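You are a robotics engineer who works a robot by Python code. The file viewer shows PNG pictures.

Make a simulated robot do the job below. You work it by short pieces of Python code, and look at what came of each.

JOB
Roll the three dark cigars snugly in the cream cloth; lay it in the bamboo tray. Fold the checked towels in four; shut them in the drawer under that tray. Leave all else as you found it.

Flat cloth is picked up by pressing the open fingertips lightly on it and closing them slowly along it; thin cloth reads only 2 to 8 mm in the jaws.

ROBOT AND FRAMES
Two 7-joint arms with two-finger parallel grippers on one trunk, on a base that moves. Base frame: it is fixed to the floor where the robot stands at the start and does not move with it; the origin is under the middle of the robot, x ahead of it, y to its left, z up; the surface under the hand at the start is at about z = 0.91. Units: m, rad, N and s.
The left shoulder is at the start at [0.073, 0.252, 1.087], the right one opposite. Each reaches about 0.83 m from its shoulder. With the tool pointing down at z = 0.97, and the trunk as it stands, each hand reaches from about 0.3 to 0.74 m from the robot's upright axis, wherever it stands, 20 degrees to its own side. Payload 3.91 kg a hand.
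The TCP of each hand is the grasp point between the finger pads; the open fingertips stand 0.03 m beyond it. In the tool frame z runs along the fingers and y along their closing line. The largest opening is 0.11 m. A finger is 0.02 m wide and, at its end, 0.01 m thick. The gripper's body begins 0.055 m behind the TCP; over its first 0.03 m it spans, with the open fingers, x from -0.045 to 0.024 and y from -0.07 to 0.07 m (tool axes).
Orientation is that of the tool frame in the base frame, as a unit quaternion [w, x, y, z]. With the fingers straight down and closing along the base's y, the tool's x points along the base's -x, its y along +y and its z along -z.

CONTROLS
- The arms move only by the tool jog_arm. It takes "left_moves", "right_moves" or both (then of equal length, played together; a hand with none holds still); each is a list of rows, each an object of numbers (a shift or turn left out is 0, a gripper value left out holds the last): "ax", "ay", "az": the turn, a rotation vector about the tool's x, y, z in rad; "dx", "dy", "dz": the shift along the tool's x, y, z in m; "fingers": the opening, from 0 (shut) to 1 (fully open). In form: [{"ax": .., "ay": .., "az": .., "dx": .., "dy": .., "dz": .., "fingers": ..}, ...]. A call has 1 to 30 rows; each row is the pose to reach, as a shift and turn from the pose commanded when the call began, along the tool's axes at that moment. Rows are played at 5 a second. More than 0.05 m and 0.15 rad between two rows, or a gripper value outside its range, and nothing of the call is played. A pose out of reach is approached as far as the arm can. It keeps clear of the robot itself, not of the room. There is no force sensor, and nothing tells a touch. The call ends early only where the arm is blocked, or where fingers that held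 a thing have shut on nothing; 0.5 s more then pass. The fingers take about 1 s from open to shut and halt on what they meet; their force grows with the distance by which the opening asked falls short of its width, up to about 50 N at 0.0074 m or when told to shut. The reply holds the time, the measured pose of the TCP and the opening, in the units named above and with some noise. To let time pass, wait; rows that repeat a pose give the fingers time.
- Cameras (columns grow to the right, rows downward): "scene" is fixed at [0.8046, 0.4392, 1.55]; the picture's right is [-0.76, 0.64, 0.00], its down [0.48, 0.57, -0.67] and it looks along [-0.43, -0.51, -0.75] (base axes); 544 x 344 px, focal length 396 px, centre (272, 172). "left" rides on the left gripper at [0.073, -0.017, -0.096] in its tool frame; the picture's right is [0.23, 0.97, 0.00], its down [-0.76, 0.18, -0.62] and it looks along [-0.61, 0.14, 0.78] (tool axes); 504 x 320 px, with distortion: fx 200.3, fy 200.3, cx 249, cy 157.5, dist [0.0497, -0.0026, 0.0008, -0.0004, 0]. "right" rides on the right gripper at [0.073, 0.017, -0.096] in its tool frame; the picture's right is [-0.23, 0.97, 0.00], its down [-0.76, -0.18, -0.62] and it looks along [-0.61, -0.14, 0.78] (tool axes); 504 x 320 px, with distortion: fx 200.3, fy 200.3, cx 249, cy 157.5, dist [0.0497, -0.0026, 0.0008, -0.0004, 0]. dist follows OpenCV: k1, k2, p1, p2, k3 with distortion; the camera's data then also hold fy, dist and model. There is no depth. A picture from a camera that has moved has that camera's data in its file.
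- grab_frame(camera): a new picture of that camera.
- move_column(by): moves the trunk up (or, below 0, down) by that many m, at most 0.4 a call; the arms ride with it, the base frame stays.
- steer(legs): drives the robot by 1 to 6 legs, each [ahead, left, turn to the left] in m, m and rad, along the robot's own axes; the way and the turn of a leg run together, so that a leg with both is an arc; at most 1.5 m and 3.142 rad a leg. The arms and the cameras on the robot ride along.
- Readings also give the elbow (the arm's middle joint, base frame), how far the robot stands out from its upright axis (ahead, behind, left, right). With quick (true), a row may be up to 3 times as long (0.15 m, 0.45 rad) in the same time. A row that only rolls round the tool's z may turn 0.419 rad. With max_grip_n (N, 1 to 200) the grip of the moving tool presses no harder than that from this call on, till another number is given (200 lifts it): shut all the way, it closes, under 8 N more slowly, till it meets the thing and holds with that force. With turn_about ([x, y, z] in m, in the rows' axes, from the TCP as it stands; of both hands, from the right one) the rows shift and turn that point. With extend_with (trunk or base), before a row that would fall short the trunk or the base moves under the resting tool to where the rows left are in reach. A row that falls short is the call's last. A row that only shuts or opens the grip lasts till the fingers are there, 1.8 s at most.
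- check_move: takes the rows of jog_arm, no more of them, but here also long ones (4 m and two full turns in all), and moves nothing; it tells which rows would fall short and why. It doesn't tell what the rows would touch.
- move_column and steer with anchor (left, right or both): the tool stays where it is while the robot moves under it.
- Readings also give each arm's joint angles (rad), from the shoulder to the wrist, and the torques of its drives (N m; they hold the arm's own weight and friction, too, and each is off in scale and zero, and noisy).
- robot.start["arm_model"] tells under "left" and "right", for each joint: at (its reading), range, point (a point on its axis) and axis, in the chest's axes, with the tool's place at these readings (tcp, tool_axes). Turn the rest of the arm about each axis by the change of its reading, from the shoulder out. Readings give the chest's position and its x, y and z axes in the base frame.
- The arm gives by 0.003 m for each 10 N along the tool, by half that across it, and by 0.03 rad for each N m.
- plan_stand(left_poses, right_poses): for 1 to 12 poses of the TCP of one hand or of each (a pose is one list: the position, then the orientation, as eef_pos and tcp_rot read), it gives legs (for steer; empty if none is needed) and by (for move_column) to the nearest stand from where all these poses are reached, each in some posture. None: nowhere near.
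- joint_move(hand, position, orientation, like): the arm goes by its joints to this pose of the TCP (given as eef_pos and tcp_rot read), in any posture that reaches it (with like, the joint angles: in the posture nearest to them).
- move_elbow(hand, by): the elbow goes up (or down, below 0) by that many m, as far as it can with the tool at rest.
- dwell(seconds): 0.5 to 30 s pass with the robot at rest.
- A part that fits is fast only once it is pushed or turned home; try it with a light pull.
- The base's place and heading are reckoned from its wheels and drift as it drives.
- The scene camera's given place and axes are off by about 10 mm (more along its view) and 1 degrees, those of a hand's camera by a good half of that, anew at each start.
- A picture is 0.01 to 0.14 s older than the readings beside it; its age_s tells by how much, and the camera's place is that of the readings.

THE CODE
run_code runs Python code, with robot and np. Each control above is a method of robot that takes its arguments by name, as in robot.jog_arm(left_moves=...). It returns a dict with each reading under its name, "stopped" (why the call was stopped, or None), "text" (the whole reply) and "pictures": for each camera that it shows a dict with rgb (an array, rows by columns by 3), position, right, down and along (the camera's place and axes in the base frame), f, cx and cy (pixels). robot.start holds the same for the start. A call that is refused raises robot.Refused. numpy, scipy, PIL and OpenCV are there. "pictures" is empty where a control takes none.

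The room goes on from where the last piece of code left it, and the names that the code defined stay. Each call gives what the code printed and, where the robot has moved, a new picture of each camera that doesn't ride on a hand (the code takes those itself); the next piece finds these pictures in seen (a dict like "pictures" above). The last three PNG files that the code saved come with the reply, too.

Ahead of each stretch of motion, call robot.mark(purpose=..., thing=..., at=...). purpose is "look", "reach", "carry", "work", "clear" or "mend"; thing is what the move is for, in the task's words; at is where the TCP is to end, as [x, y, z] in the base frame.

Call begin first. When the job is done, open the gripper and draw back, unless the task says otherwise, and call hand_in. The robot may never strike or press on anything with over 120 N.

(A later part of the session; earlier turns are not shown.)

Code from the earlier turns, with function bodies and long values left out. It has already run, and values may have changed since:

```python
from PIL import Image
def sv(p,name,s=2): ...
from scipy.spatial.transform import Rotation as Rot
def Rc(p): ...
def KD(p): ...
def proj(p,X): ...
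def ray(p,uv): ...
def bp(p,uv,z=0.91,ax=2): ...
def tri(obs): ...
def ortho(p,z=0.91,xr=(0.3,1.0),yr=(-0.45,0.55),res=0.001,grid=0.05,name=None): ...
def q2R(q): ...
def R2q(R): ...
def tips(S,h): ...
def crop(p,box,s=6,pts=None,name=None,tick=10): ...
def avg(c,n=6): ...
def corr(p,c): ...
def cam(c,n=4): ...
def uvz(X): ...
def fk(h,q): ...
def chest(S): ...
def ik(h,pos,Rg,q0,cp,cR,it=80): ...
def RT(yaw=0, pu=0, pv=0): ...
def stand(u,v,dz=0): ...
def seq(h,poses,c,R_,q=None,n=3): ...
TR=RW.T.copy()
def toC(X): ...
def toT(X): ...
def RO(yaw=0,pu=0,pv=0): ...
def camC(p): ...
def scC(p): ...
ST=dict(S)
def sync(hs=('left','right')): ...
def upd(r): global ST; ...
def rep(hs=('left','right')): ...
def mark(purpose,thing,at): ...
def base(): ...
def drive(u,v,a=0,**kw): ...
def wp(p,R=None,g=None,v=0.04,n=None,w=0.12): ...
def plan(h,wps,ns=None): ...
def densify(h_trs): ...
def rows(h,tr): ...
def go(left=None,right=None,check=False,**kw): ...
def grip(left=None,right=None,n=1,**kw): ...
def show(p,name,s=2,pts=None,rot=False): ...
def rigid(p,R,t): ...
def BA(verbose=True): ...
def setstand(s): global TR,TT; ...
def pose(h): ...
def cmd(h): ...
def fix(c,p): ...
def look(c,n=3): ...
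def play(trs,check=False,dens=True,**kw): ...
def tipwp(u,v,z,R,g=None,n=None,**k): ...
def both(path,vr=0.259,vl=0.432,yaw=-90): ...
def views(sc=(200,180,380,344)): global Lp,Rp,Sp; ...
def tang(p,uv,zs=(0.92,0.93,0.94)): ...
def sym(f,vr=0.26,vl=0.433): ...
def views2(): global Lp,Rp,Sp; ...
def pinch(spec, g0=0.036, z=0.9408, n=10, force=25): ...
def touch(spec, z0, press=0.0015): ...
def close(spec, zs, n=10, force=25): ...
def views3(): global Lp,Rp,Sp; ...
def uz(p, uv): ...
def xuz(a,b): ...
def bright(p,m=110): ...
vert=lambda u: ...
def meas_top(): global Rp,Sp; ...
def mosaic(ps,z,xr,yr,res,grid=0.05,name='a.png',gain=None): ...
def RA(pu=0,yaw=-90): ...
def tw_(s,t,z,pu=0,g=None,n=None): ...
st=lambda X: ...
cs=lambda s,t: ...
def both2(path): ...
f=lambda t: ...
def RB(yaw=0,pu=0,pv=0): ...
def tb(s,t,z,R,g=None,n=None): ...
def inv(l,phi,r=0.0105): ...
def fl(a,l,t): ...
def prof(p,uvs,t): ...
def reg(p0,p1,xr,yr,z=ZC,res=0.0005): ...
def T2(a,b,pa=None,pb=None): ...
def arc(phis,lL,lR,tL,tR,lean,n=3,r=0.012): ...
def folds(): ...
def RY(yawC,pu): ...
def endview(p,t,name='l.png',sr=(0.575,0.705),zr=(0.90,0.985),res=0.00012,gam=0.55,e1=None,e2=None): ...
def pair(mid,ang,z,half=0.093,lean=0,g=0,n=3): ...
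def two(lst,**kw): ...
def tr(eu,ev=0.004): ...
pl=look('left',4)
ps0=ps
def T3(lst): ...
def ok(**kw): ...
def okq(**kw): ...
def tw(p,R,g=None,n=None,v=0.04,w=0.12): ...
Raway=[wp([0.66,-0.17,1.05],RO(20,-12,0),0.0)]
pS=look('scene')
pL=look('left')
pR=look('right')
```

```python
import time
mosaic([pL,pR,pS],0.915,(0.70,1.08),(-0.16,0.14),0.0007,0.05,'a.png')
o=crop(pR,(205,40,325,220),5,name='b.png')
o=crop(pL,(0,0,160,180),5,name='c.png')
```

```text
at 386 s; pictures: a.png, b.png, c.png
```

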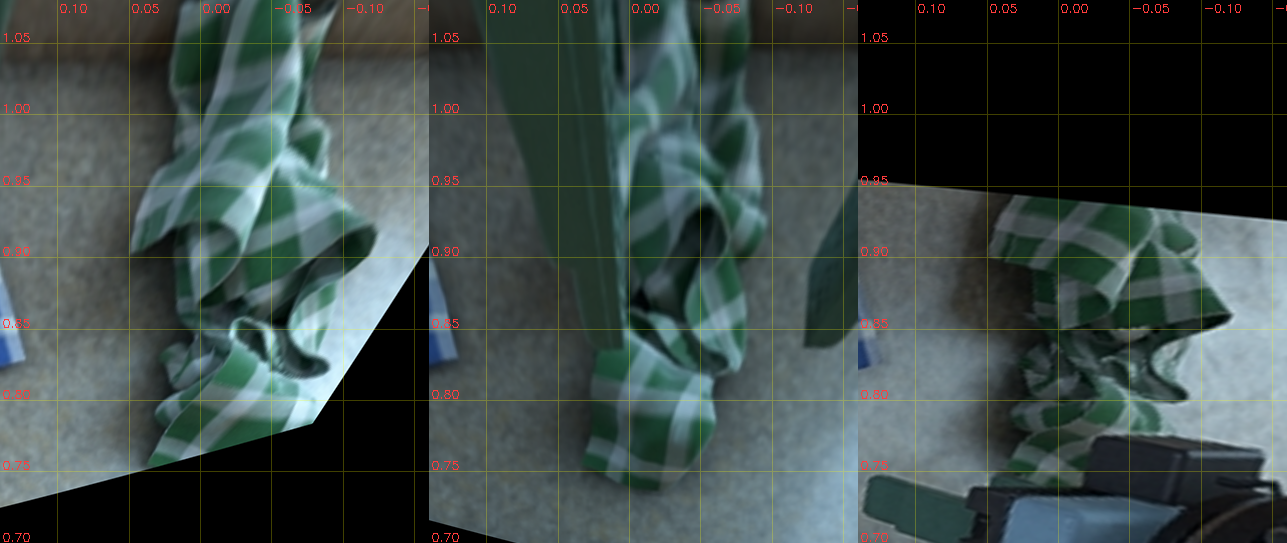

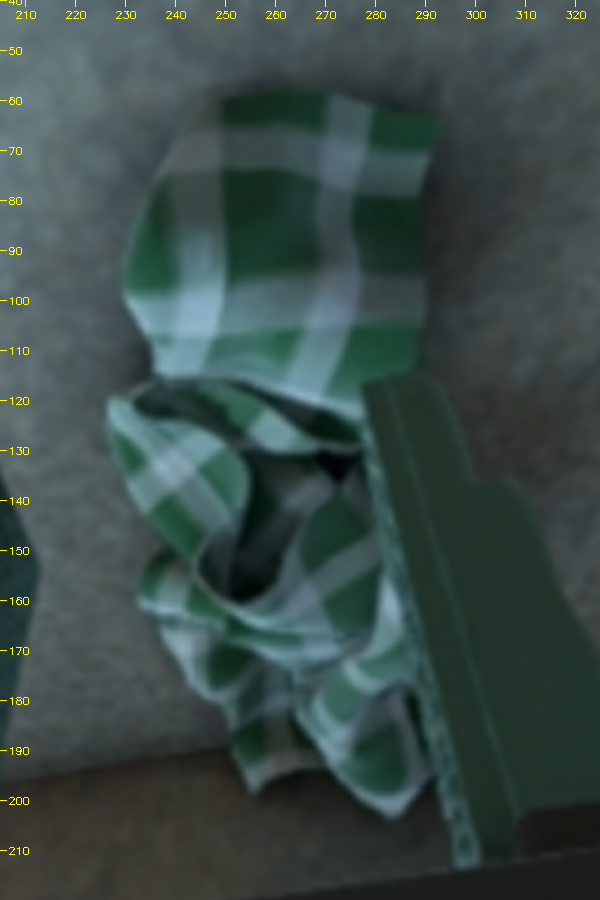

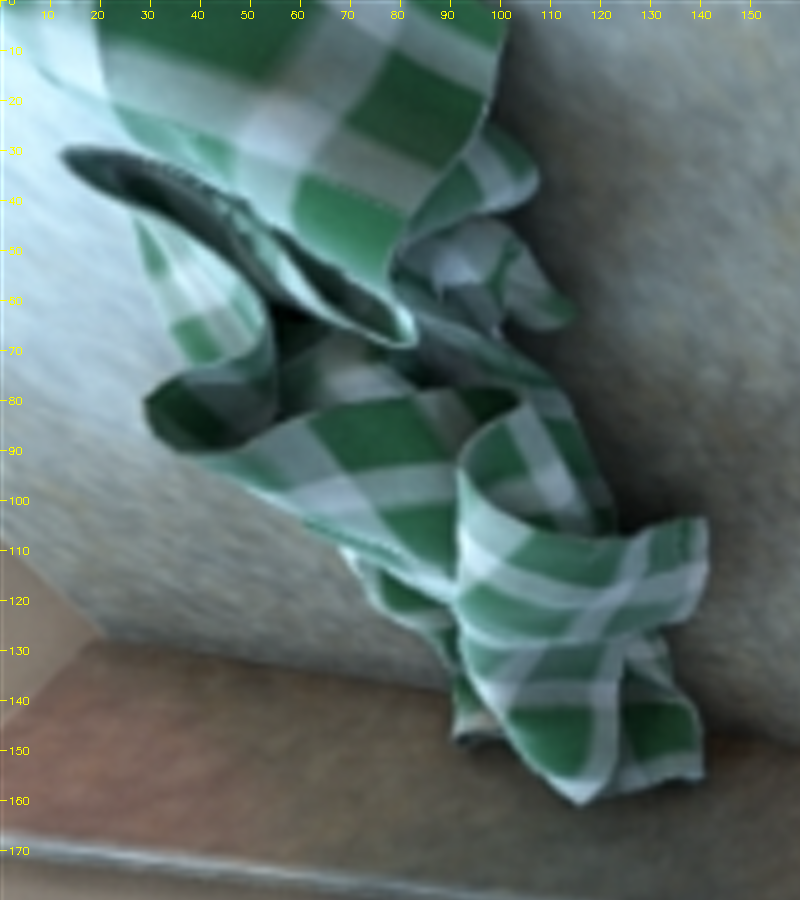

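```python
Rz=lambda d: Rot.from_euler('z',d,degrees=True).as_matrix()
print({k:v for k,v in ST.items() if k not in('pictures','text')})
for yaw,pu in [(-90,0),(-90,-5),(-60,-8),(-45,-10)]:
    R=RO(yaw,pu,0)
    print('R',yaw,pu,okq(right=[tw([0.761,0.021,0.912],R,0.032)]))
for yw,pu in [(-15,-20),(-15,-30),(-15,-35),(-15,-40),(-15,-45)]:
    R=Rz(yw)@RO(0,pu,0)
    r=go(left=[tw([0.912,0.04,0.914],R,0.032)],check=True)
    p=np.array([0.912,0.04,0.914])-0.03*R[:,2]
    q=Rot.from_matrix(TR.T@R).as_quat(); q=[q[3],*q[:3]]
    print(yw,pu,robot.plan_stand(left_poses=[[*map(float,toT(p)),*map(float,q)]]))
```

```text
{'stopped': None, 'clock': 386.2, 'left_eef_pos': [0.7525, 0.0947, 1.127], 'left_tcp_rot': [0.132, 0.093, 0.987, -0.013], 'left_finger_gap': 0.0496, 'left_joint angles': [2.625, 0.414, -1.742, 1.257, 1.812, -1.58, 0.822], 'left_joint torques': [19.01, -1.47, 6.96, -2.77, -0.27, 0.27, -0.01], 'left_elbow': [0.5259, 0.347, 1.24], 'right_eef_pos': [0.6927, -0.1641, 1.1023], 'right_tcp_rot': [0.106, 0.095, 0.99, -0.011], 'right_finger_gap': 0.0493, 'right_joint angles': [2.503, 0.346, -1.592, 1.26, -1.419, 1.665, -2.218], 'right_joint torques': [20.13, 1.23, 5.81, -1.97, -0.16, 0.01, 0.1], 'right_elbow': [0.4179, -0.3409, 1.212], 'trunk travel left (down, up)': [-0.351, 0.163], 'robot x, y, heading': [0.1186, 0.0623, -0.183], 'stands out': [0.64, 0.31, 0.43, 0.4], 'chest position': [0.1702, 0.0485, 1.0977], 'chest axes': [[0.8456, -0.1591, -0.5095], [0.1849, 0.9828, 0.0], [0.5007, -0.0942, 0.8605]], 'arm_model': {'left': {'at': [2.61834, 0.91473, -1.5523, 2.15409, 2.07659, -1.73748, 1.29521], 'range': [[-1.15192, 2.96706], [-0.40143, 2.56563], [-2.56563, 2.56563], [0.03491, 2.51327], [-2.86234, 2.86234], [-2.00713, 2.00713], [-3.00197, 3.00197]], 'point': [[0.02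, 0.182, 0.0], [0.02, 0.252, 0.0], [0.0504, 0.3311, 0.0527], [0.1328, 0.4974, 0.1967], [0.1614, 0.4143, 0.2499], [0.1926, 0.2168, 0.3104], [0.2205, 0.2163, 0.263]], 'axis': [[0.0, -1.0, 0.0], [-0.8662, 0.0, 0.4997], [-0.3048, -0.7924, -0.5283], [0.8733, -0.0113, -0.487], [-0.1493, 0.9454, -0.2896], [-0.8288, -0.2794, -0.4849], [-0.5071, 0.0085, 0.8618]], 'slides': [False, False, False, False, False, False, False], 'tcp': [0.289, 0.2151, 0.1466], 'tool_axes': [[-0.8619, -0.0076, -0.507], [-0.0023, 0.9999, -0.0112], [0.5071, -0.0085, -0.8618]]}, 'right': {'at': [2.52095, 0.57997, -1.50151, 1.94779, -1.1404, 1.71199, -1.72299], 'range': [[-1.15192, 2.96706], [-0.40143, 2.56563], [-2.56563, 2.56563], [0.03491, 2.51327], [-2.86234, 2.86234], [-2.00713, 2.00713], [-3.00197, 3.00197]], 'point': [[0.02, -0.182, 0.0], [0.02, -0.252, 0.0], [0.0686, -0.3067, 0.0679], [0.1897, -0.4094, 0.241], [0.2125, -0.3193, 0.2851], [0.2259, -0.1151, 0.3269], [0.2542, -0.1152, 0.2798]], 'axis': [[0.0, -1.0, 0.0], [0.8135, 0.0, -0.5815], [0.4864, -0.548, 0.6805], [-0.8337, -0.058, 0.5492], [0.0641, 0.9776, 0.2005], [-0.8464, 0.1597, -0.5081], [0.5144, -0.0018, -0.8575]], 'slides': [False, False, False, False, False, False, False], 'tcp': [0.3236, -0.1154, 0.164], 'tool_axes': [[-0.8575, 0.0082, -0.5144], [0.0079, 1.0, 0.0027], [0.5144, -0.0018, -0.8575]]}}, "left joints allow a turn about the tool's z of": [3.84, -2.269], "right joints allow a turn about the tool's z of": [5.411, -0.698], 'left hand out of reach, approached as far as the arm can': 'row 7 (row 7: the arm would meet the other arm; short by 0.007 m and 0.0 rad)', 'stopped in row 7 (right hand)': 'the held thing left the tool; the commanded pose is now the measured one', 'stopped in row 6 (right hand)': 'the held thing left the tool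; the commanded pose is now the measured one'}
R -90 0 OK
R -90 -5 OK
R -60 -8 OK
R -45 -10 OK
9 rows: left hand would fall short: row 6, 7, 8, 9 (row 6: the arm would meet the robot's body; short by 0.016 m and 0.017 rad; no clear posture reaches the last pose from here; it does with the base 0.2 m ahead and 0.0 to the left; with extend_with the robot looks for a place from which the rows are in reach)
-15 -20 {'stopped': None, 'text': 'legs: [[0.075, 0.0, 0.0], [0.0, 0.0, -0.524]]\nby: 0.0', 'legs': [[0.075, 0.0, 0.0], [0.0, 0.0, -0.524]], 'by': 0.0, 'pictures': {}}
8 rows: left hand would fall short: row 7, 8 (row 7: the arm is stretched; short by 0.036 m and 0.035 rad; no clear posture reaches the last pose from here; it does with the base 0.1 m ahead and 0.0 to the left; with extend_with the robot looks for a place from which the rows are in reach)
-15 -30 {'stopped': None, 'text': 'legs: [[0.075, -0.075, 0.0], [0.0, 0.0, -0.262]]\nby: 0.0', 'legs': [[0.075, -0.075, 0.0], [0.0, 0.0, -0.262]], 'by': 0.0, 'pictures': {}}
8 rows: left hand would fall short: row 7, 8 (row 7: the arm is stretched; short by 0.01 m and 0.017 rad; no clear posture reaches the last pose from here; it does with the base 0.1 m ahead and 0.0 to the left; with extend_with the robot looks for a place from which the rows are in reach)
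-15 -35 {'stopped': None, 'text': 'legs: [[0.075, -0.075, 0.0], [0.0, 0.0, -0.262]]\nby: 0.0', 'legs': [[0.075, -0.075, 0.0], [0.0, 0.0, -0.262]], 'by': 0.0, 'pictures': {}}
8 rows: left hand would fall short: row 8 (row 8: the arm would meet the robot's body; short by 0.021 m and 0.035 rad; no clear posture reaches the last pose from here; it does with the base 0.1 m ahead and 0.0 to the left; with extend_with the robot looks for a place from which the rows are in reach)
-15 -40 {'stopped': None, 'text': 'legs: [[0.075, 0.0, 0.0], [0.0, 0.0, -0.262]]\nby: 0.0', 'legs': [[0.075, 0.0, 0.0], [0.0, 0.0, -0.262]], 'by': 0.0, 'pictures': {}}
8 rows: every row is in reach
-15 -45 {'stopped': None, 'text': 'legs: [[0.075, 0.0, 0.0], [0.0, 0.0, -0.262]]\nby: 0.0', 'legs': [[0.075, 0.0, 0.0], [0.0, 0.0, -0.262]], 'by': 0.0, 'pictures': {}}
at 386 s; pictures: scene
```

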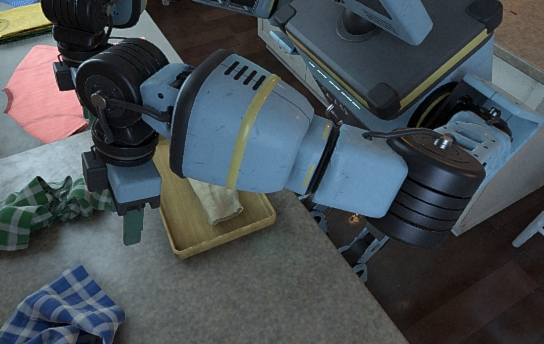

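```python
print(bp(pR,[[293,63],[280,61],[265,58],[290,80],[289,100]],0.9135).round(4))
R1=RO(-90,0,0)
mark('reach','green checked towel',[0.761,0.021,0.943])
w=[tw([0.750,0.005,0.99],RO(-70,-3,0),0.036,w=0.2),tw([0.760,0.021,0.935],R1,0.034,v=0.025)]
print(okq(right=w))
go(right=w); rep(['right'])
pR=look('right'); pL=look('left')
p,R=pose('right'); tips=np.array([p+0.03*R[:,2]+s*0.017*R[:,1]+x*R[:,0] for s in(-1,1) for x in(-0.01,0.01)]); g=tips.copy(); g[:,2]=0.9135
show(pR,'r.png',2,pts=g); mosaic([pR,pL],0.9135,(0.70,0.86),(-0.06,0.10),0.0003,0.02,'a.png')
```

```text
[[ 0.7552  0.0339  0.9135]
 [ 0.7485  0.0177  0.9135]
 [ 0.7401 -0.0005  0.9135]
 [ 0.7778  0.0288  0.9135]
 [ 0.8101  0.0255  0.9135]]
OK
right at [0.7607 0.0212 0.9652] err [0.7 0.2 0.2] rot [-0.  -0.   0.2] gap 0.0345 q [ 2.28  0.03 -1.73  0.72 -1.34  1.6  -0.89] tau [22.47, 0.56, 4.53, -1.8, 0.02, 0.3, 0.01]
clock 390.6
at 391 s; pictures: scene, r.png, a.png
```

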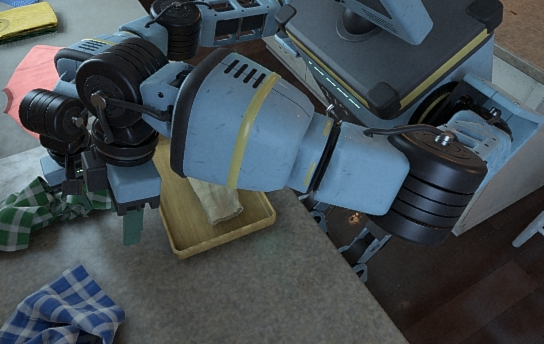

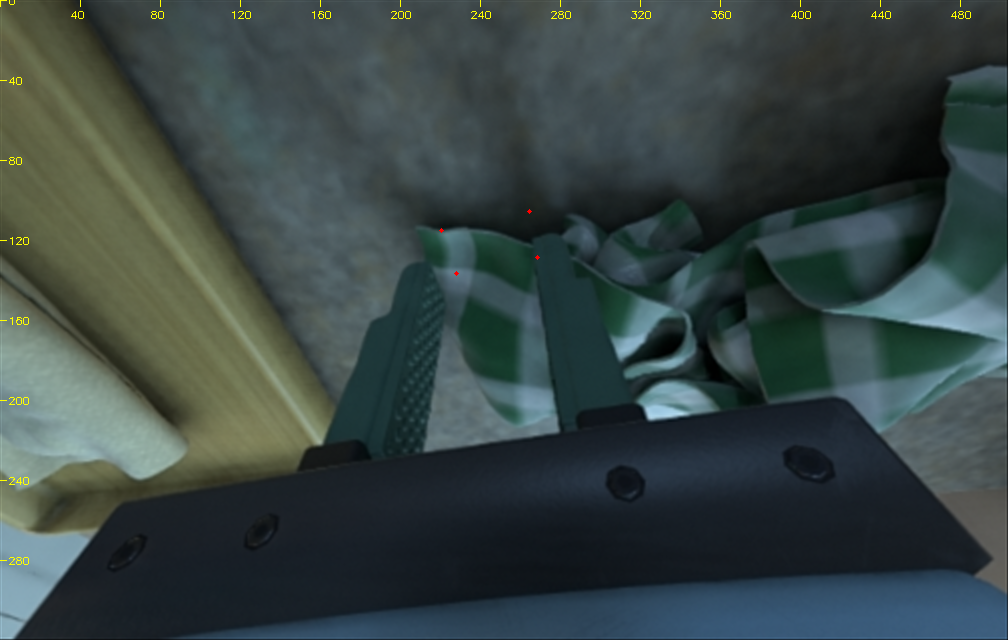

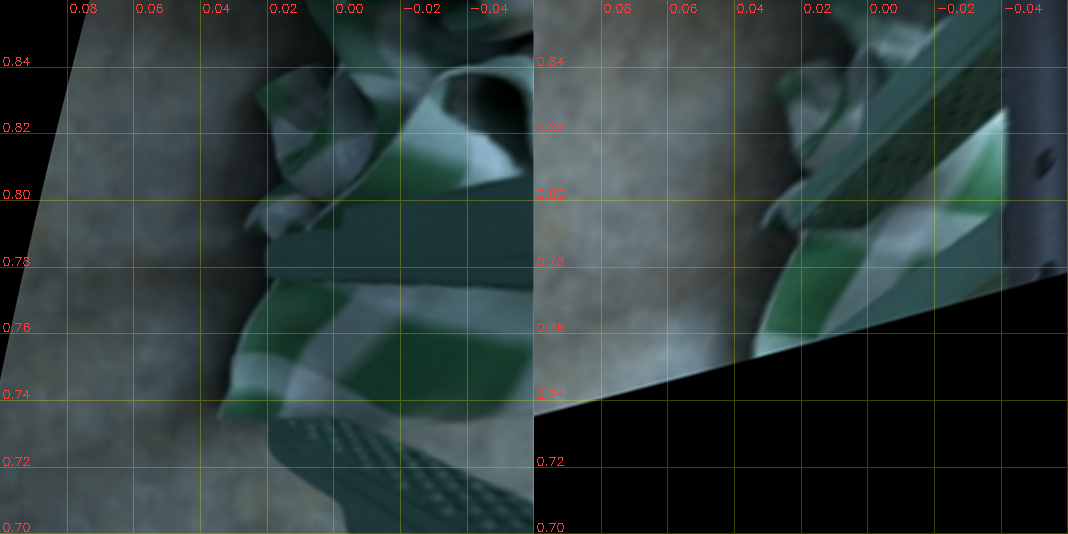

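```python
o=crop(pR,(195,90,355,220),6,name='b.png')
c_old=np.array([0.7105,-0.0293,1.0997])+RO(0,-12,0)@np.array([0.073,0.017,-0.096])
def tri2(rays):
    A=np.zeros((3,3)); b=np.zeros(3); L=[]
    for o,d in rays:
        d=d/np.linalg.norm(d); M=np.eye(3)-np.outer(d,d); A+=M; b+=M@o; L.append((M,o))
    X=np.linalg.solve(A,b); return X.round(4),[round(float(np.linalg.norm(M@(X-o))),4) for M,o in L]
print(c_old,pR['position'],pL['position'])
print(tri2([(c_old,np.array([0.7552,0.0339,0.9135])-c_old),(pR['position'],ray(pR,[208.5,113.5])[0])]))
# g2 corner from right (now) and left
print(tri([(pR,[473,39]),(pL,[142,103])]))
o=crop(pR,(360,10,504,220),5,name='c.png')
show(pL,'l.png',2)
```

```text
[ 0.6191 -0.0123  1.1784] [0.7789 0.0951 1.0548] [0.6241 0.2042 1.202 ]
(array([0.7431, 0.0359, 0.9291]), [0.0061, 0.0061])
(array([0.9416, 0.0281, 0.8724]), [0.0003, 0.0003])
at 391 s; pictures: b.png, c.png, l.png
```

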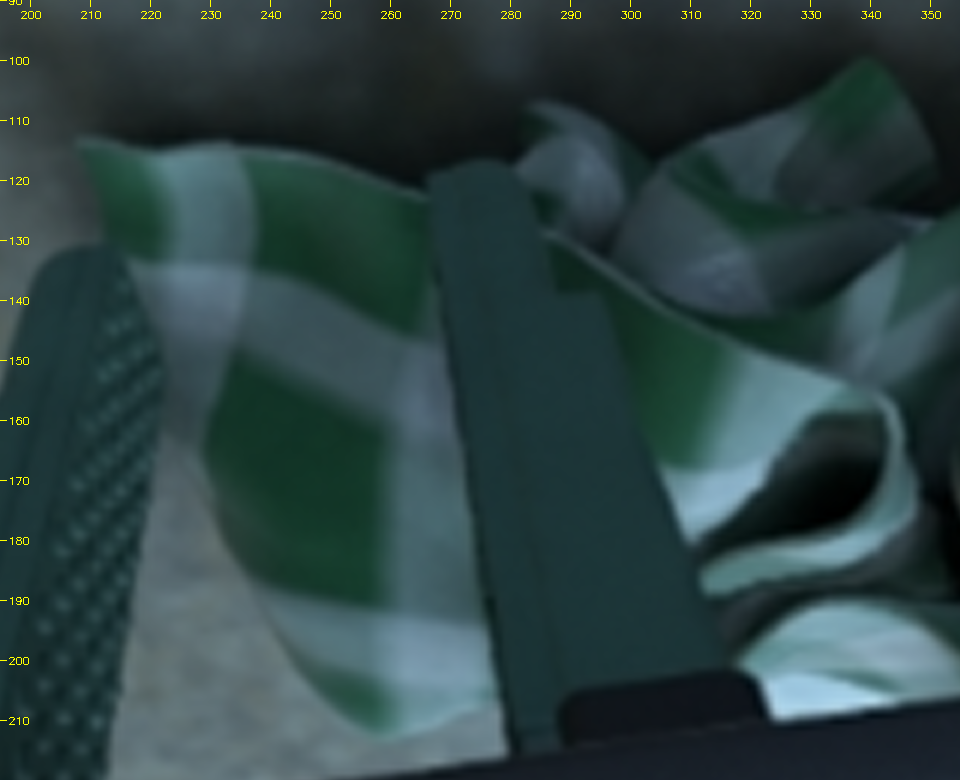

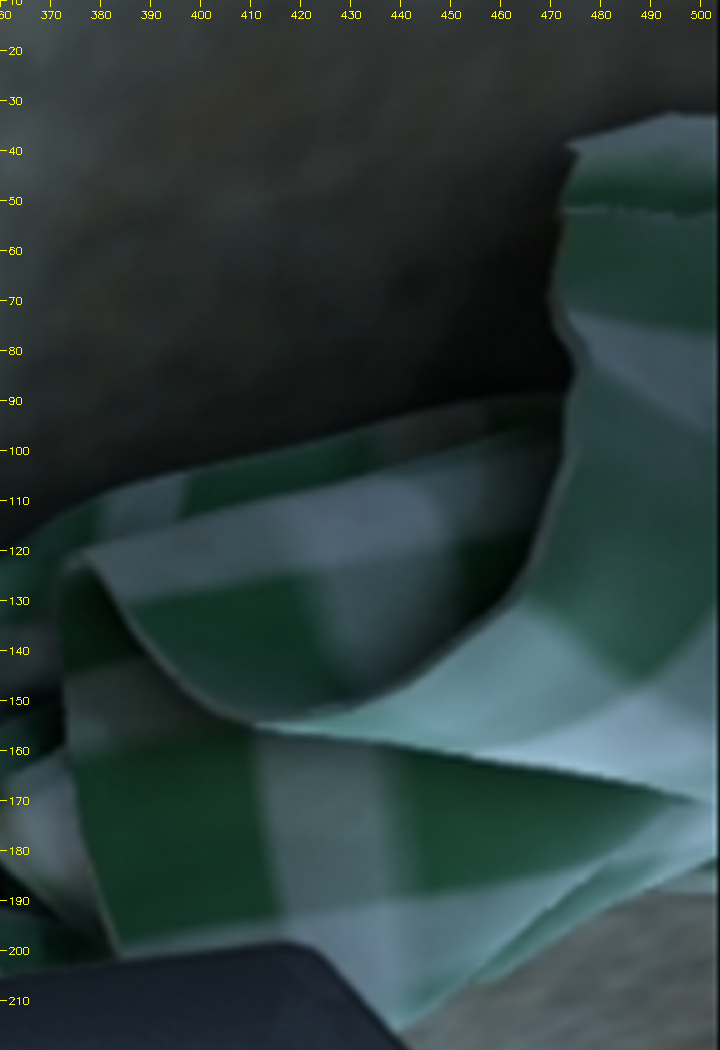

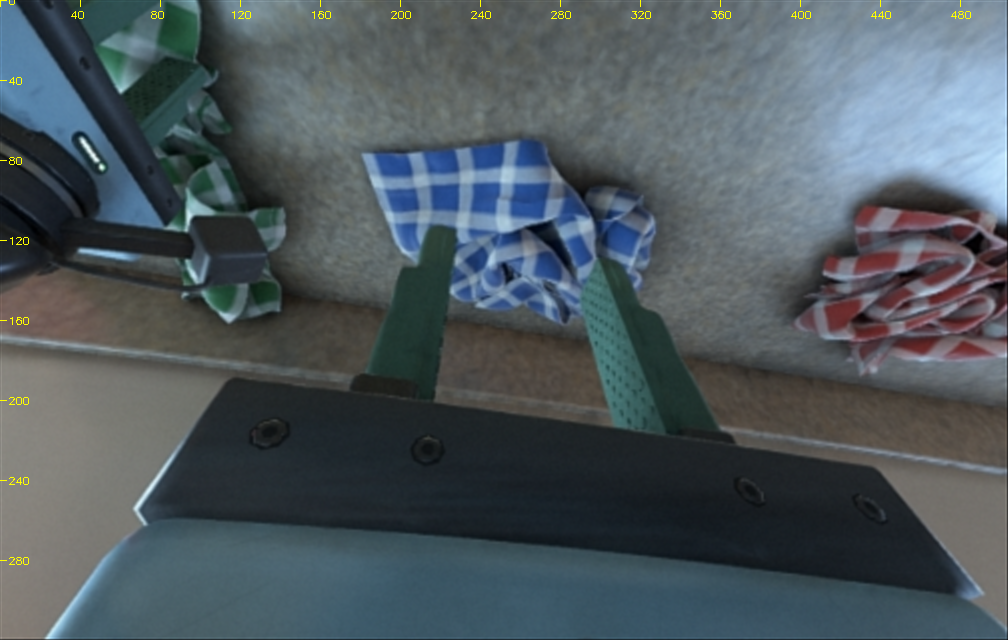

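```python
mark('reach','green checked towel',[0.750,0.018,0.942])
go(right=[wp([0.748,0.018,0.960],R1,0.032,v=0.02),wp([0.747,0.018,0.9465],R1,0.032,v=0.012)])
zs=touch({'right':((0.747,0.018),R1,0.032)},0.9435)
print(zs)
pR=look('right'); crop(pR,(170,70,370,220),5,name='b.png');
```

```text
right cmd 0.9435 give 2.1 mm
{'right': np.float64(0.9441253657295114)}
at 392 s; pictures: scene, b.png
```

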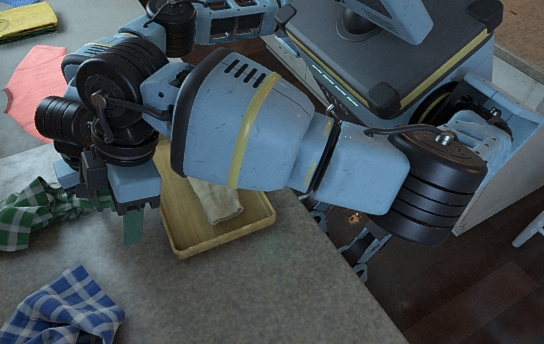

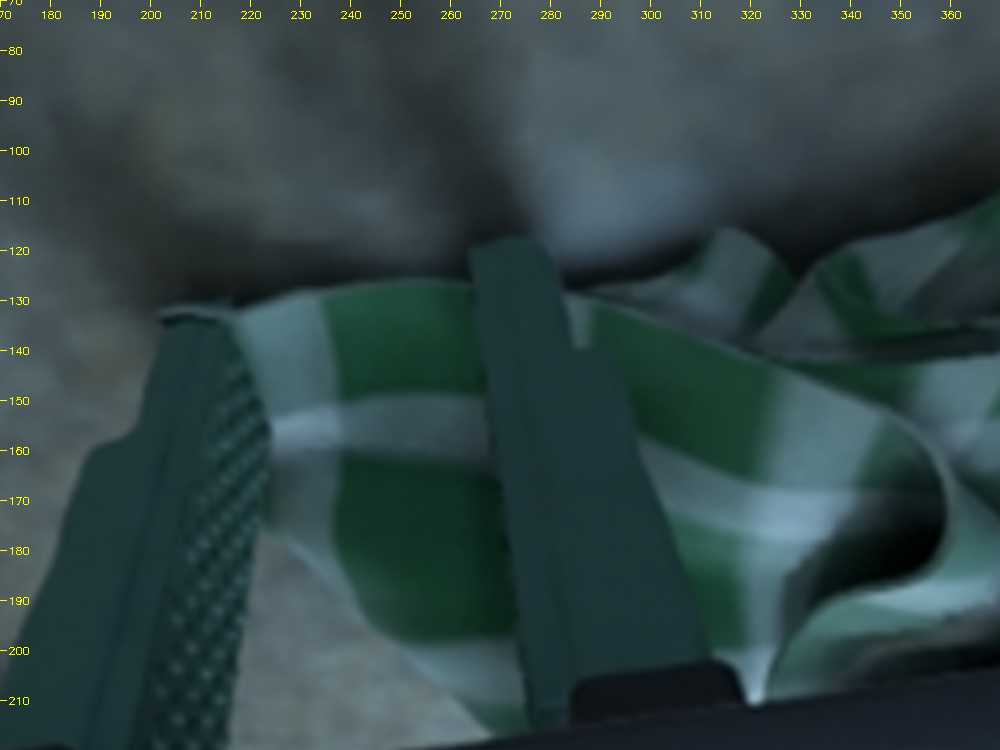

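```python
mark('work','green checked towel',[0.747,0.018,0.944])
try:
    close({'right':(0.0,0)},zs,n=10)
except RuntimeError as e:
    print(e); rep(['right'])
pR=look('right'); crop(pR,(170,70,370,220),5,name='b.png');
```

```text
right at [0.747  0.0187 0.9448] err [0.  0.7 0.7] rot [-0.1  0.1  0.2] gap 0.0 q [ 2.26  0.1  -1.73  0.88 -1.36  1.56 -0.81] tau [20.62, 1.48, 5.27, -1.02, 0.12, 0.32, -0.02]
clock 396.8
at 397 s; pictures: scene, b.png
```

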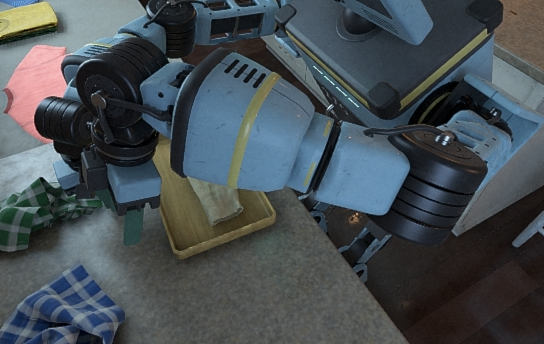

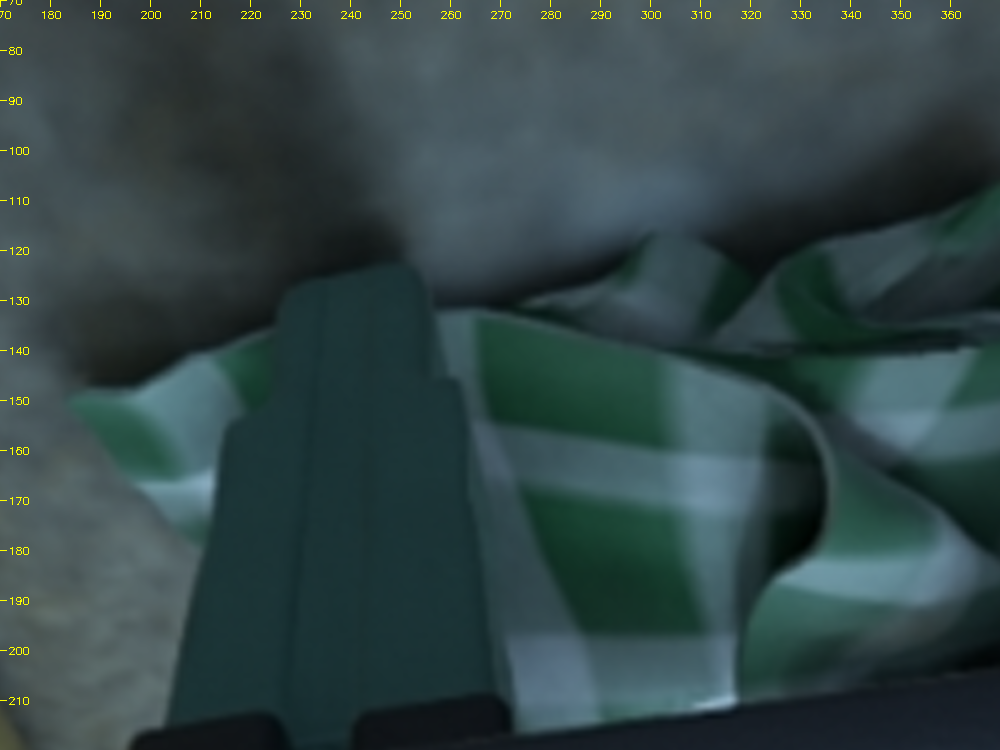

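```python
print(bp(pR,[[184,149],[198,147],[224,135],[266,132],[302,139],[198,166],[211,179]],0.9135).round(4))
print(bp(pR,[[184,149],[198,147],[224,135],[266,132],[302,139],[198,166],[211,179]],0.92).round(4))
p,R=pose('right'); print(bp(pR,[[226,127],[252,122],[239,124]],p[2]-0.03).round(4))
mosaic([pR],0.9135,(0.68,0.86),(-0.06,0.10),0.0003,0.02,'a.png')
```

```text
[[ 0.7007  0.0178  0.9135]
 [ 0.7114  0.0172  0.9135]
 [ 0.733   0.0229  0.9135]
 [ 0.7623  0.0187  0.9135]
 [ 0.7864  0.0071  0.9135]
 [ 0.7045 -0.0002  0.9135]
 [ 0.7097 -0.0161  0.9135]]
[[ 0.7042  0.0218  0.92  ]
 [ 0.7143  0.0213  0.92  ]
 [ 0.7347  0.0267  0.92  ]
 [ 0.7625  0.0227  0.92  ]
 [ 0.7853  0.0118  0.92  ]
 [ 0.7078  0.0049  0.92  ]
 [ 0.7127 -0.0103  0.92  ]]
[[0.7365 0.0294 0.9148]
 [0.7545 0.0292 0.9148]
 [0.7457 0.0297 0.9148]]
at 397 s; pictures: a.png
```

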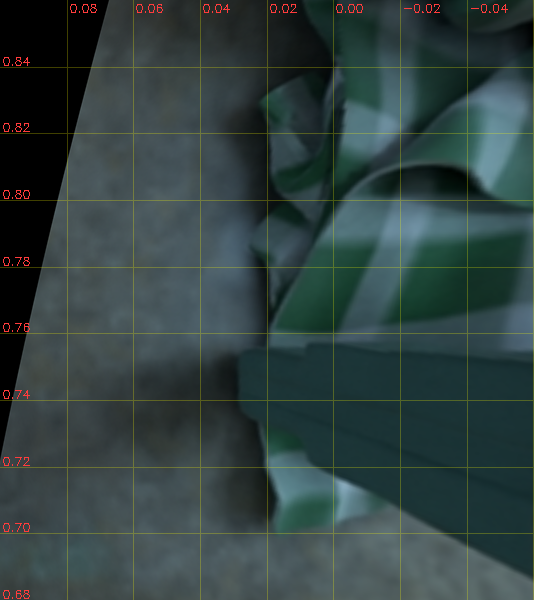

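```python
mark('mend','green checked towel',[0.711,0.010,0.942])
go(right=[wp([0.742,0.017,0.962],R1,0.012,n=2),wp([0.716,0.011,0.964],R1,0.038,n=3),wp([0.711,0.010,0.9465],R1,0.038,n=3)])
pR=look('right'); crop(pR,(170,70,370,220),5,name='b.png'); rep(['right'])
```

```text
right at [0.7108 0.0113 0.9467] err [-0.2  1.3  0.2] rot [-0.2 -0.  -0.1] gap 0.038 q [ 2.29  0.22 -1.73  1.16 -1.36  1.54 -0.65] tau [21.24, 1.69, 6.35, -1.24, -0.02, 0.16, 0.15]
clock 398.8
at 399 s; pictures: scene, b.png
```

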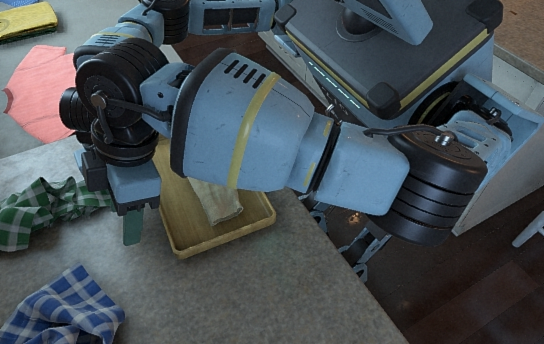

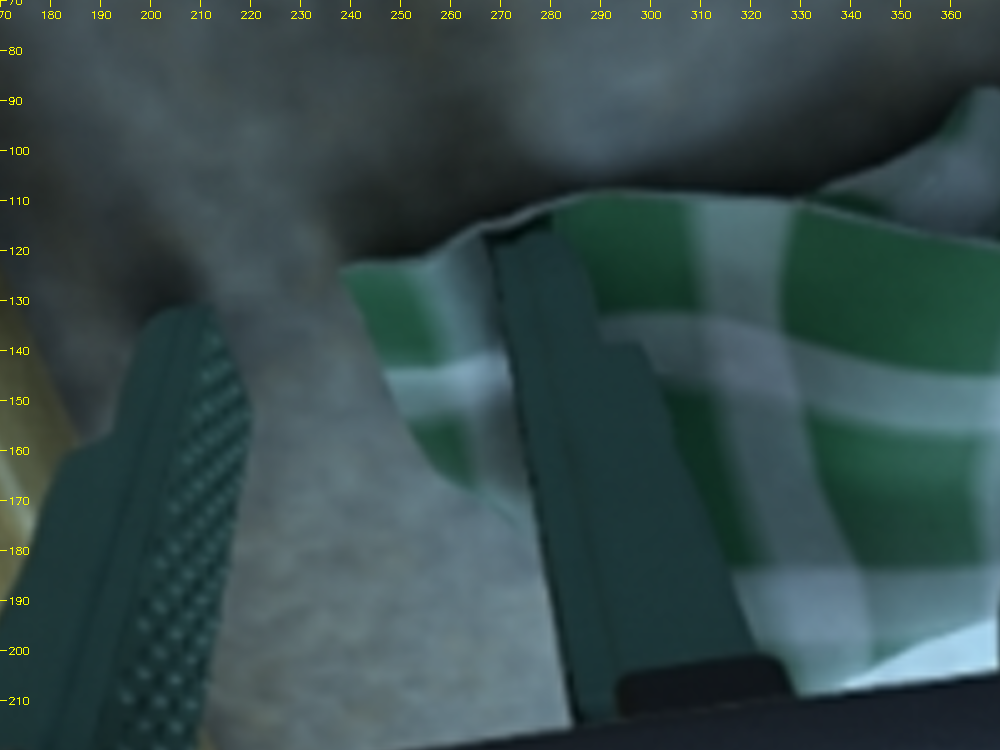

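```python
zs=touch({'right':((0.711,0.010),R1,0.038)},0.9425)
print(zs)
try:
    close({'right':(0.016,0)},zs,n=10)
except RuntimeError as e:
    print(e); rep(['right'])
pR=look('right'); crop(pR,(170,70,370,220),5,name='b.png');
```

```text
right cmd 0.9425 give 1.3 mm
{'right': np.float64(0.9423253657295114)}
right at [0.7264 0.0111 0.944 ] err [-0.6  1.1  1.7] rot [-0.1 -0.2  0. ] gap 0.0 q [ 2.27  0.19 -1.73  1.07 -1.37  1.54 -0.7 ] tau [19.04, 0.77, 4.82, -1.12, -0.15, 0.11, 0.02]
clock 401.4
at 401 s; pictures: scene, b.png
```

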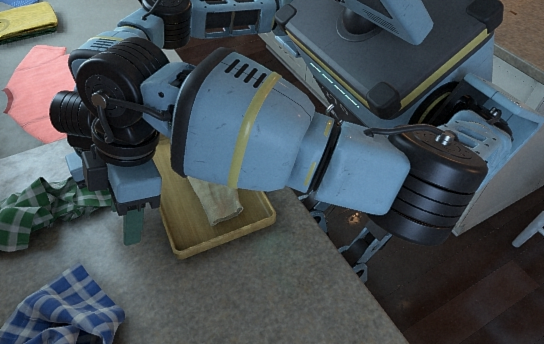

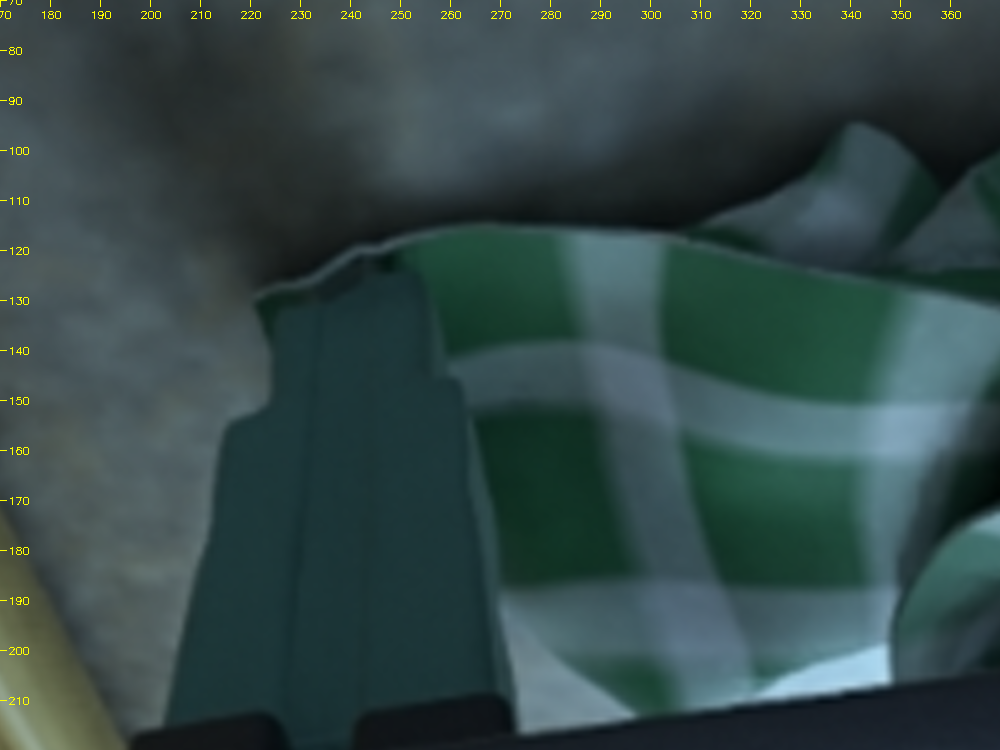

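```python
mark('mend','green checked towel',[0.726,0.009,0.942])
go(right=[wp([0.705,0.012,0.9423],R1,0,v=0.008)])
pR=look('right'); o1=crop(pR,(170,70,400,220),4)
print(bp(pR,[[221,130]],0.9135))
go(right=[wp([0.709,0.012,0.956],R1,0.006,n=1),wp([0.727,0.011,0.960],R1,0.046,n=3),wp([0.727,0.011,0.9465],R1,0.046,n=2)])
pR=look('right'); o2=crop(pR,(170,70,400,220),4); Image.fromarray(np.concatenate([o1,o2],0)).save('b.png'); rep(['right'])
```

```text
[[0.6905 0.0218 0.9135]]
right at [0.7271 0.0121 0.947 ] err [0.1 1.1 0.5] rot [ 0.  -0.2  0. ] gap 0.0455 q [ 2.29  0.18 -1.74  1.05 -1.35  1.54 -0.71] tau [20.42, 1.22, 6.05, -1.53, -0.02, 0.13, 0.07]
clock 404.0
at 404 s; pictures: scene, b.png
```

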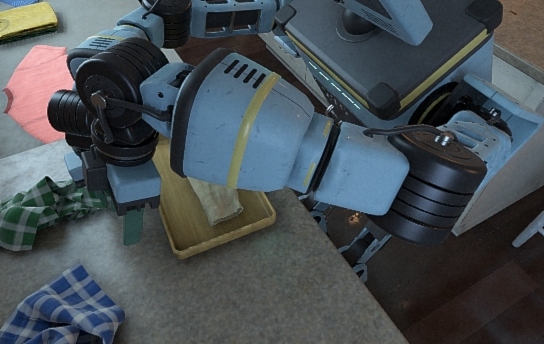

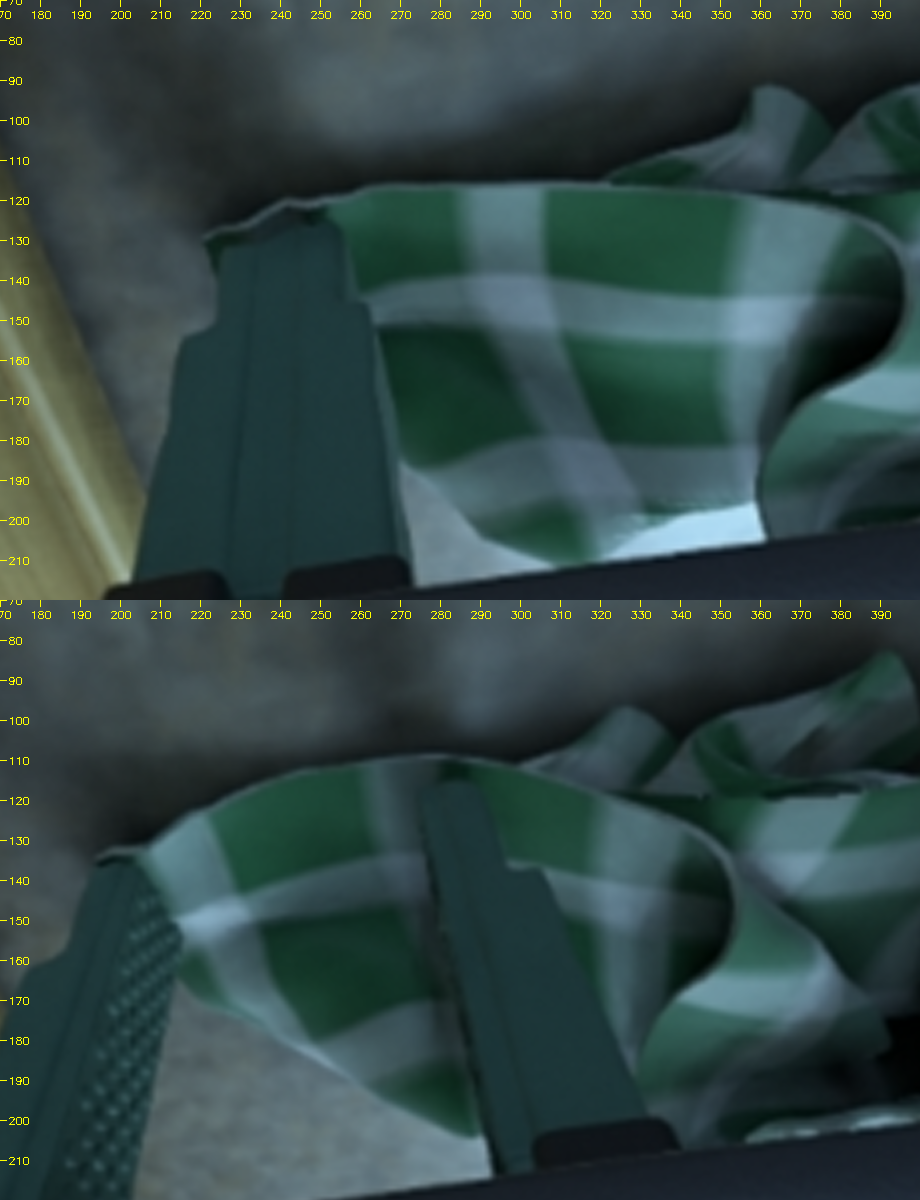

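```python
zs=touch({'right':((0.727,0.011),R1,0.046)},0.9420,press=0.0025)
print(zs)
pR=look('right'); o1=crop(pR,(170,70,400,220),4)
mark('work','green checked towel',[0.727,0.011,0.942])
go(right=[wp([0.727,0.011,zs['right']],R1,0.026,n=5)],max_grip_n=25); rep(['right'])
pR=look('right'); o2=crop(pR,(170,70,400,220),4); Image.fromarray(np.concatenate([o1,o2],0)).save('b.png')
```

```text
right cmd 0.9420 give 3.6 mm
{'right': np.float64(0.9431253657295114)}
right at [0.7273 0.0116 0.9457] err [0.3 0.6 2.6] rot [-0.2 -0.4 -0.1] gap 0.0252 q [ 2.29  0.18 -1.74  1.06 -1.36  1.54 -0.71] tau [18.6, -0.05, 5.62, -1.45, 0.3, 0.52, 0.02]
clock 406.7
at 407 s; pictures: scene, b.png
```

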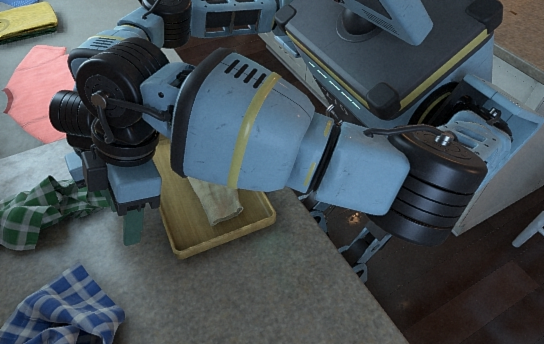

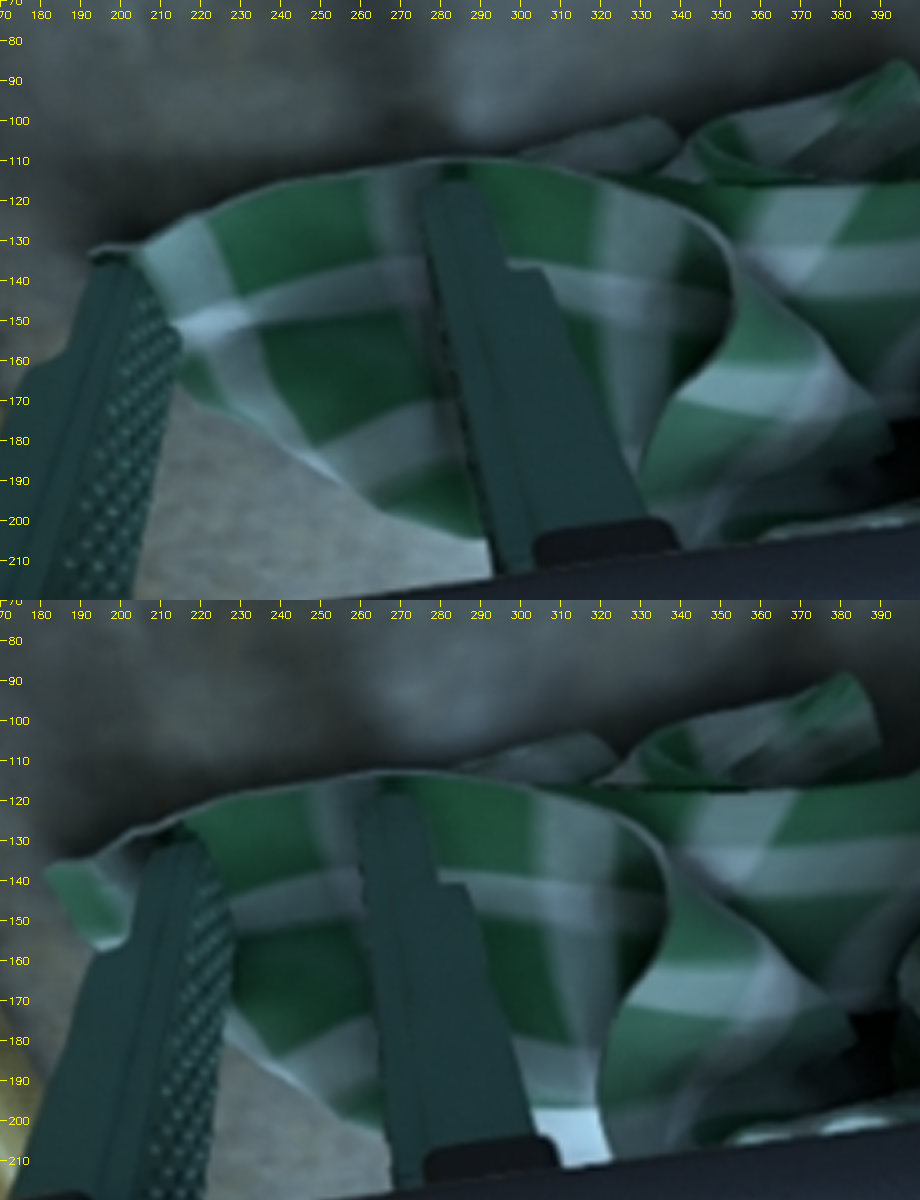

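```python
R2=RO(-90,-4.5,0)
mark('mend','green checked towel',[0.72,0.011,0.943])
go(right=[tw([0.726,0.011,0.927],RO(-90,-2,0),0.028,n=2),tw([0.720,0.011,0.929],R2,0.046,n=2)])
pR=look('right'); o1=crop(pR,(150,70,400,220),4,name='b.png'); rep(['right'])
mosaic([pR],0.916,(0.66,0.86),(-0.06,0.10),0.0003,0.02,'a.png')
```

```text
right at [0.7173 0.0128 0.9592] err [-0.3  1.8  0.3] rot [-0.1  0.3 -0.1] gap 0.0461 q [ 2.32  0.24 -1.74  1.2  -1.4   1.5  -0.62] tau [20.61, 0.9, 7.46, -2.6, 0.03, 0.15, -0.02]
clock 407.9
at 408 s; pictures: scene, b.png, a.png
```

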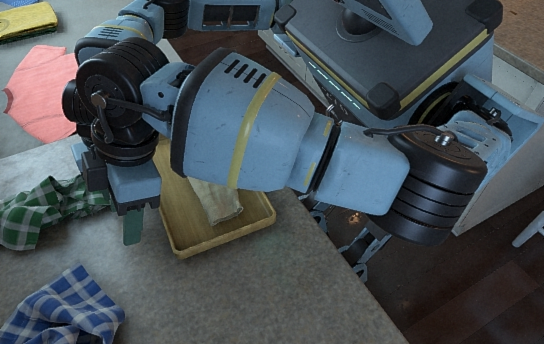

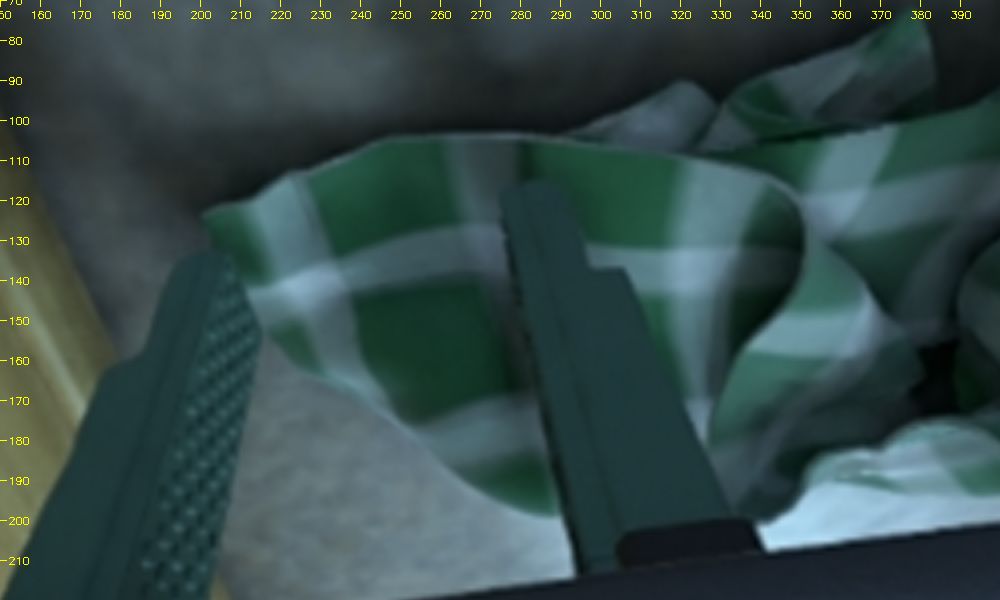

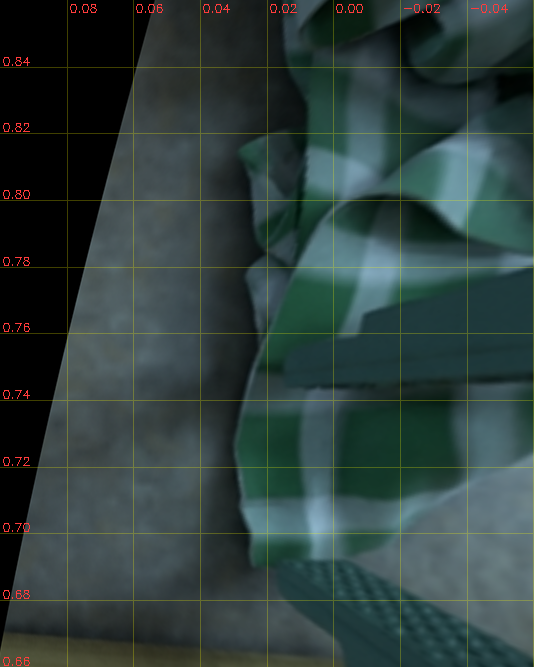

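```python
def tilt(g,step=0.0024,cap=5.5): return min(cap,np.degrees(np.arcsin(step/(g+0.01))))
def pinchpose(uo,v,zo,g):
    # outer finger's inner face at uo, its lowest edge at zo
    th=tilt(g); R=RO(-90,-th,0); s,c=np.sin(np.radians(th)),np.cos(np.radians(th))
    return tw([uo+g/2*c,v,zo+(g/2+0.01)*s],R,g,n=1)
w=pinchpose(0.702,0.013,0.916,0.046); w['n']=2
w2=pinchpose(0.702,0.013,0.9115,0.046); w2['n']=1
go(right=[w,w2]); rep(['right'])
pR=look('right'); o1=crop(pR,(170,70,400,220),4)
mark('work','green checked towel',[0.735,0.013,0.943])
go(right=[pinchpose(0.702+(0.046-g)*0.7,0.013,0.9115,g) for g in np.linspace(0.046,0.026,6)[1:]],max_grip_n=25); rep(['right'])
pR=look('right'); o2=crop(pR,(170,70,400,220),4); Image.fromarray(np.concatenate([o1,o2],0)).save('b.png')
```

```text
right at [0.7239 0.0141 0.9451] err [0.2 1.1 2.2] rot [-0.1 -0.3 -0.1] gap 0.0461 q [ 2.29  0.21 -1.74  1.13 -1.39  1.5  -0.66] tau [17.59, 0.77, 5.31, -1.5, 0.07, 0.05, 0.11]
clock 408.7
right at [0.7267 0.014  0.9451] err [-0.3  1.   2.2] rot [ 0.3  0.  -0. ] gap 0.0255 q [ 2.29  0.21 -1.74  1.14 -1.4   1.48 -0.66] tau [18.65, -0.3, 5.09, -1.85, -0.16, 0.19, -0.01]
clock 410.1
at 410 s; pictures: scene, b.png
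```

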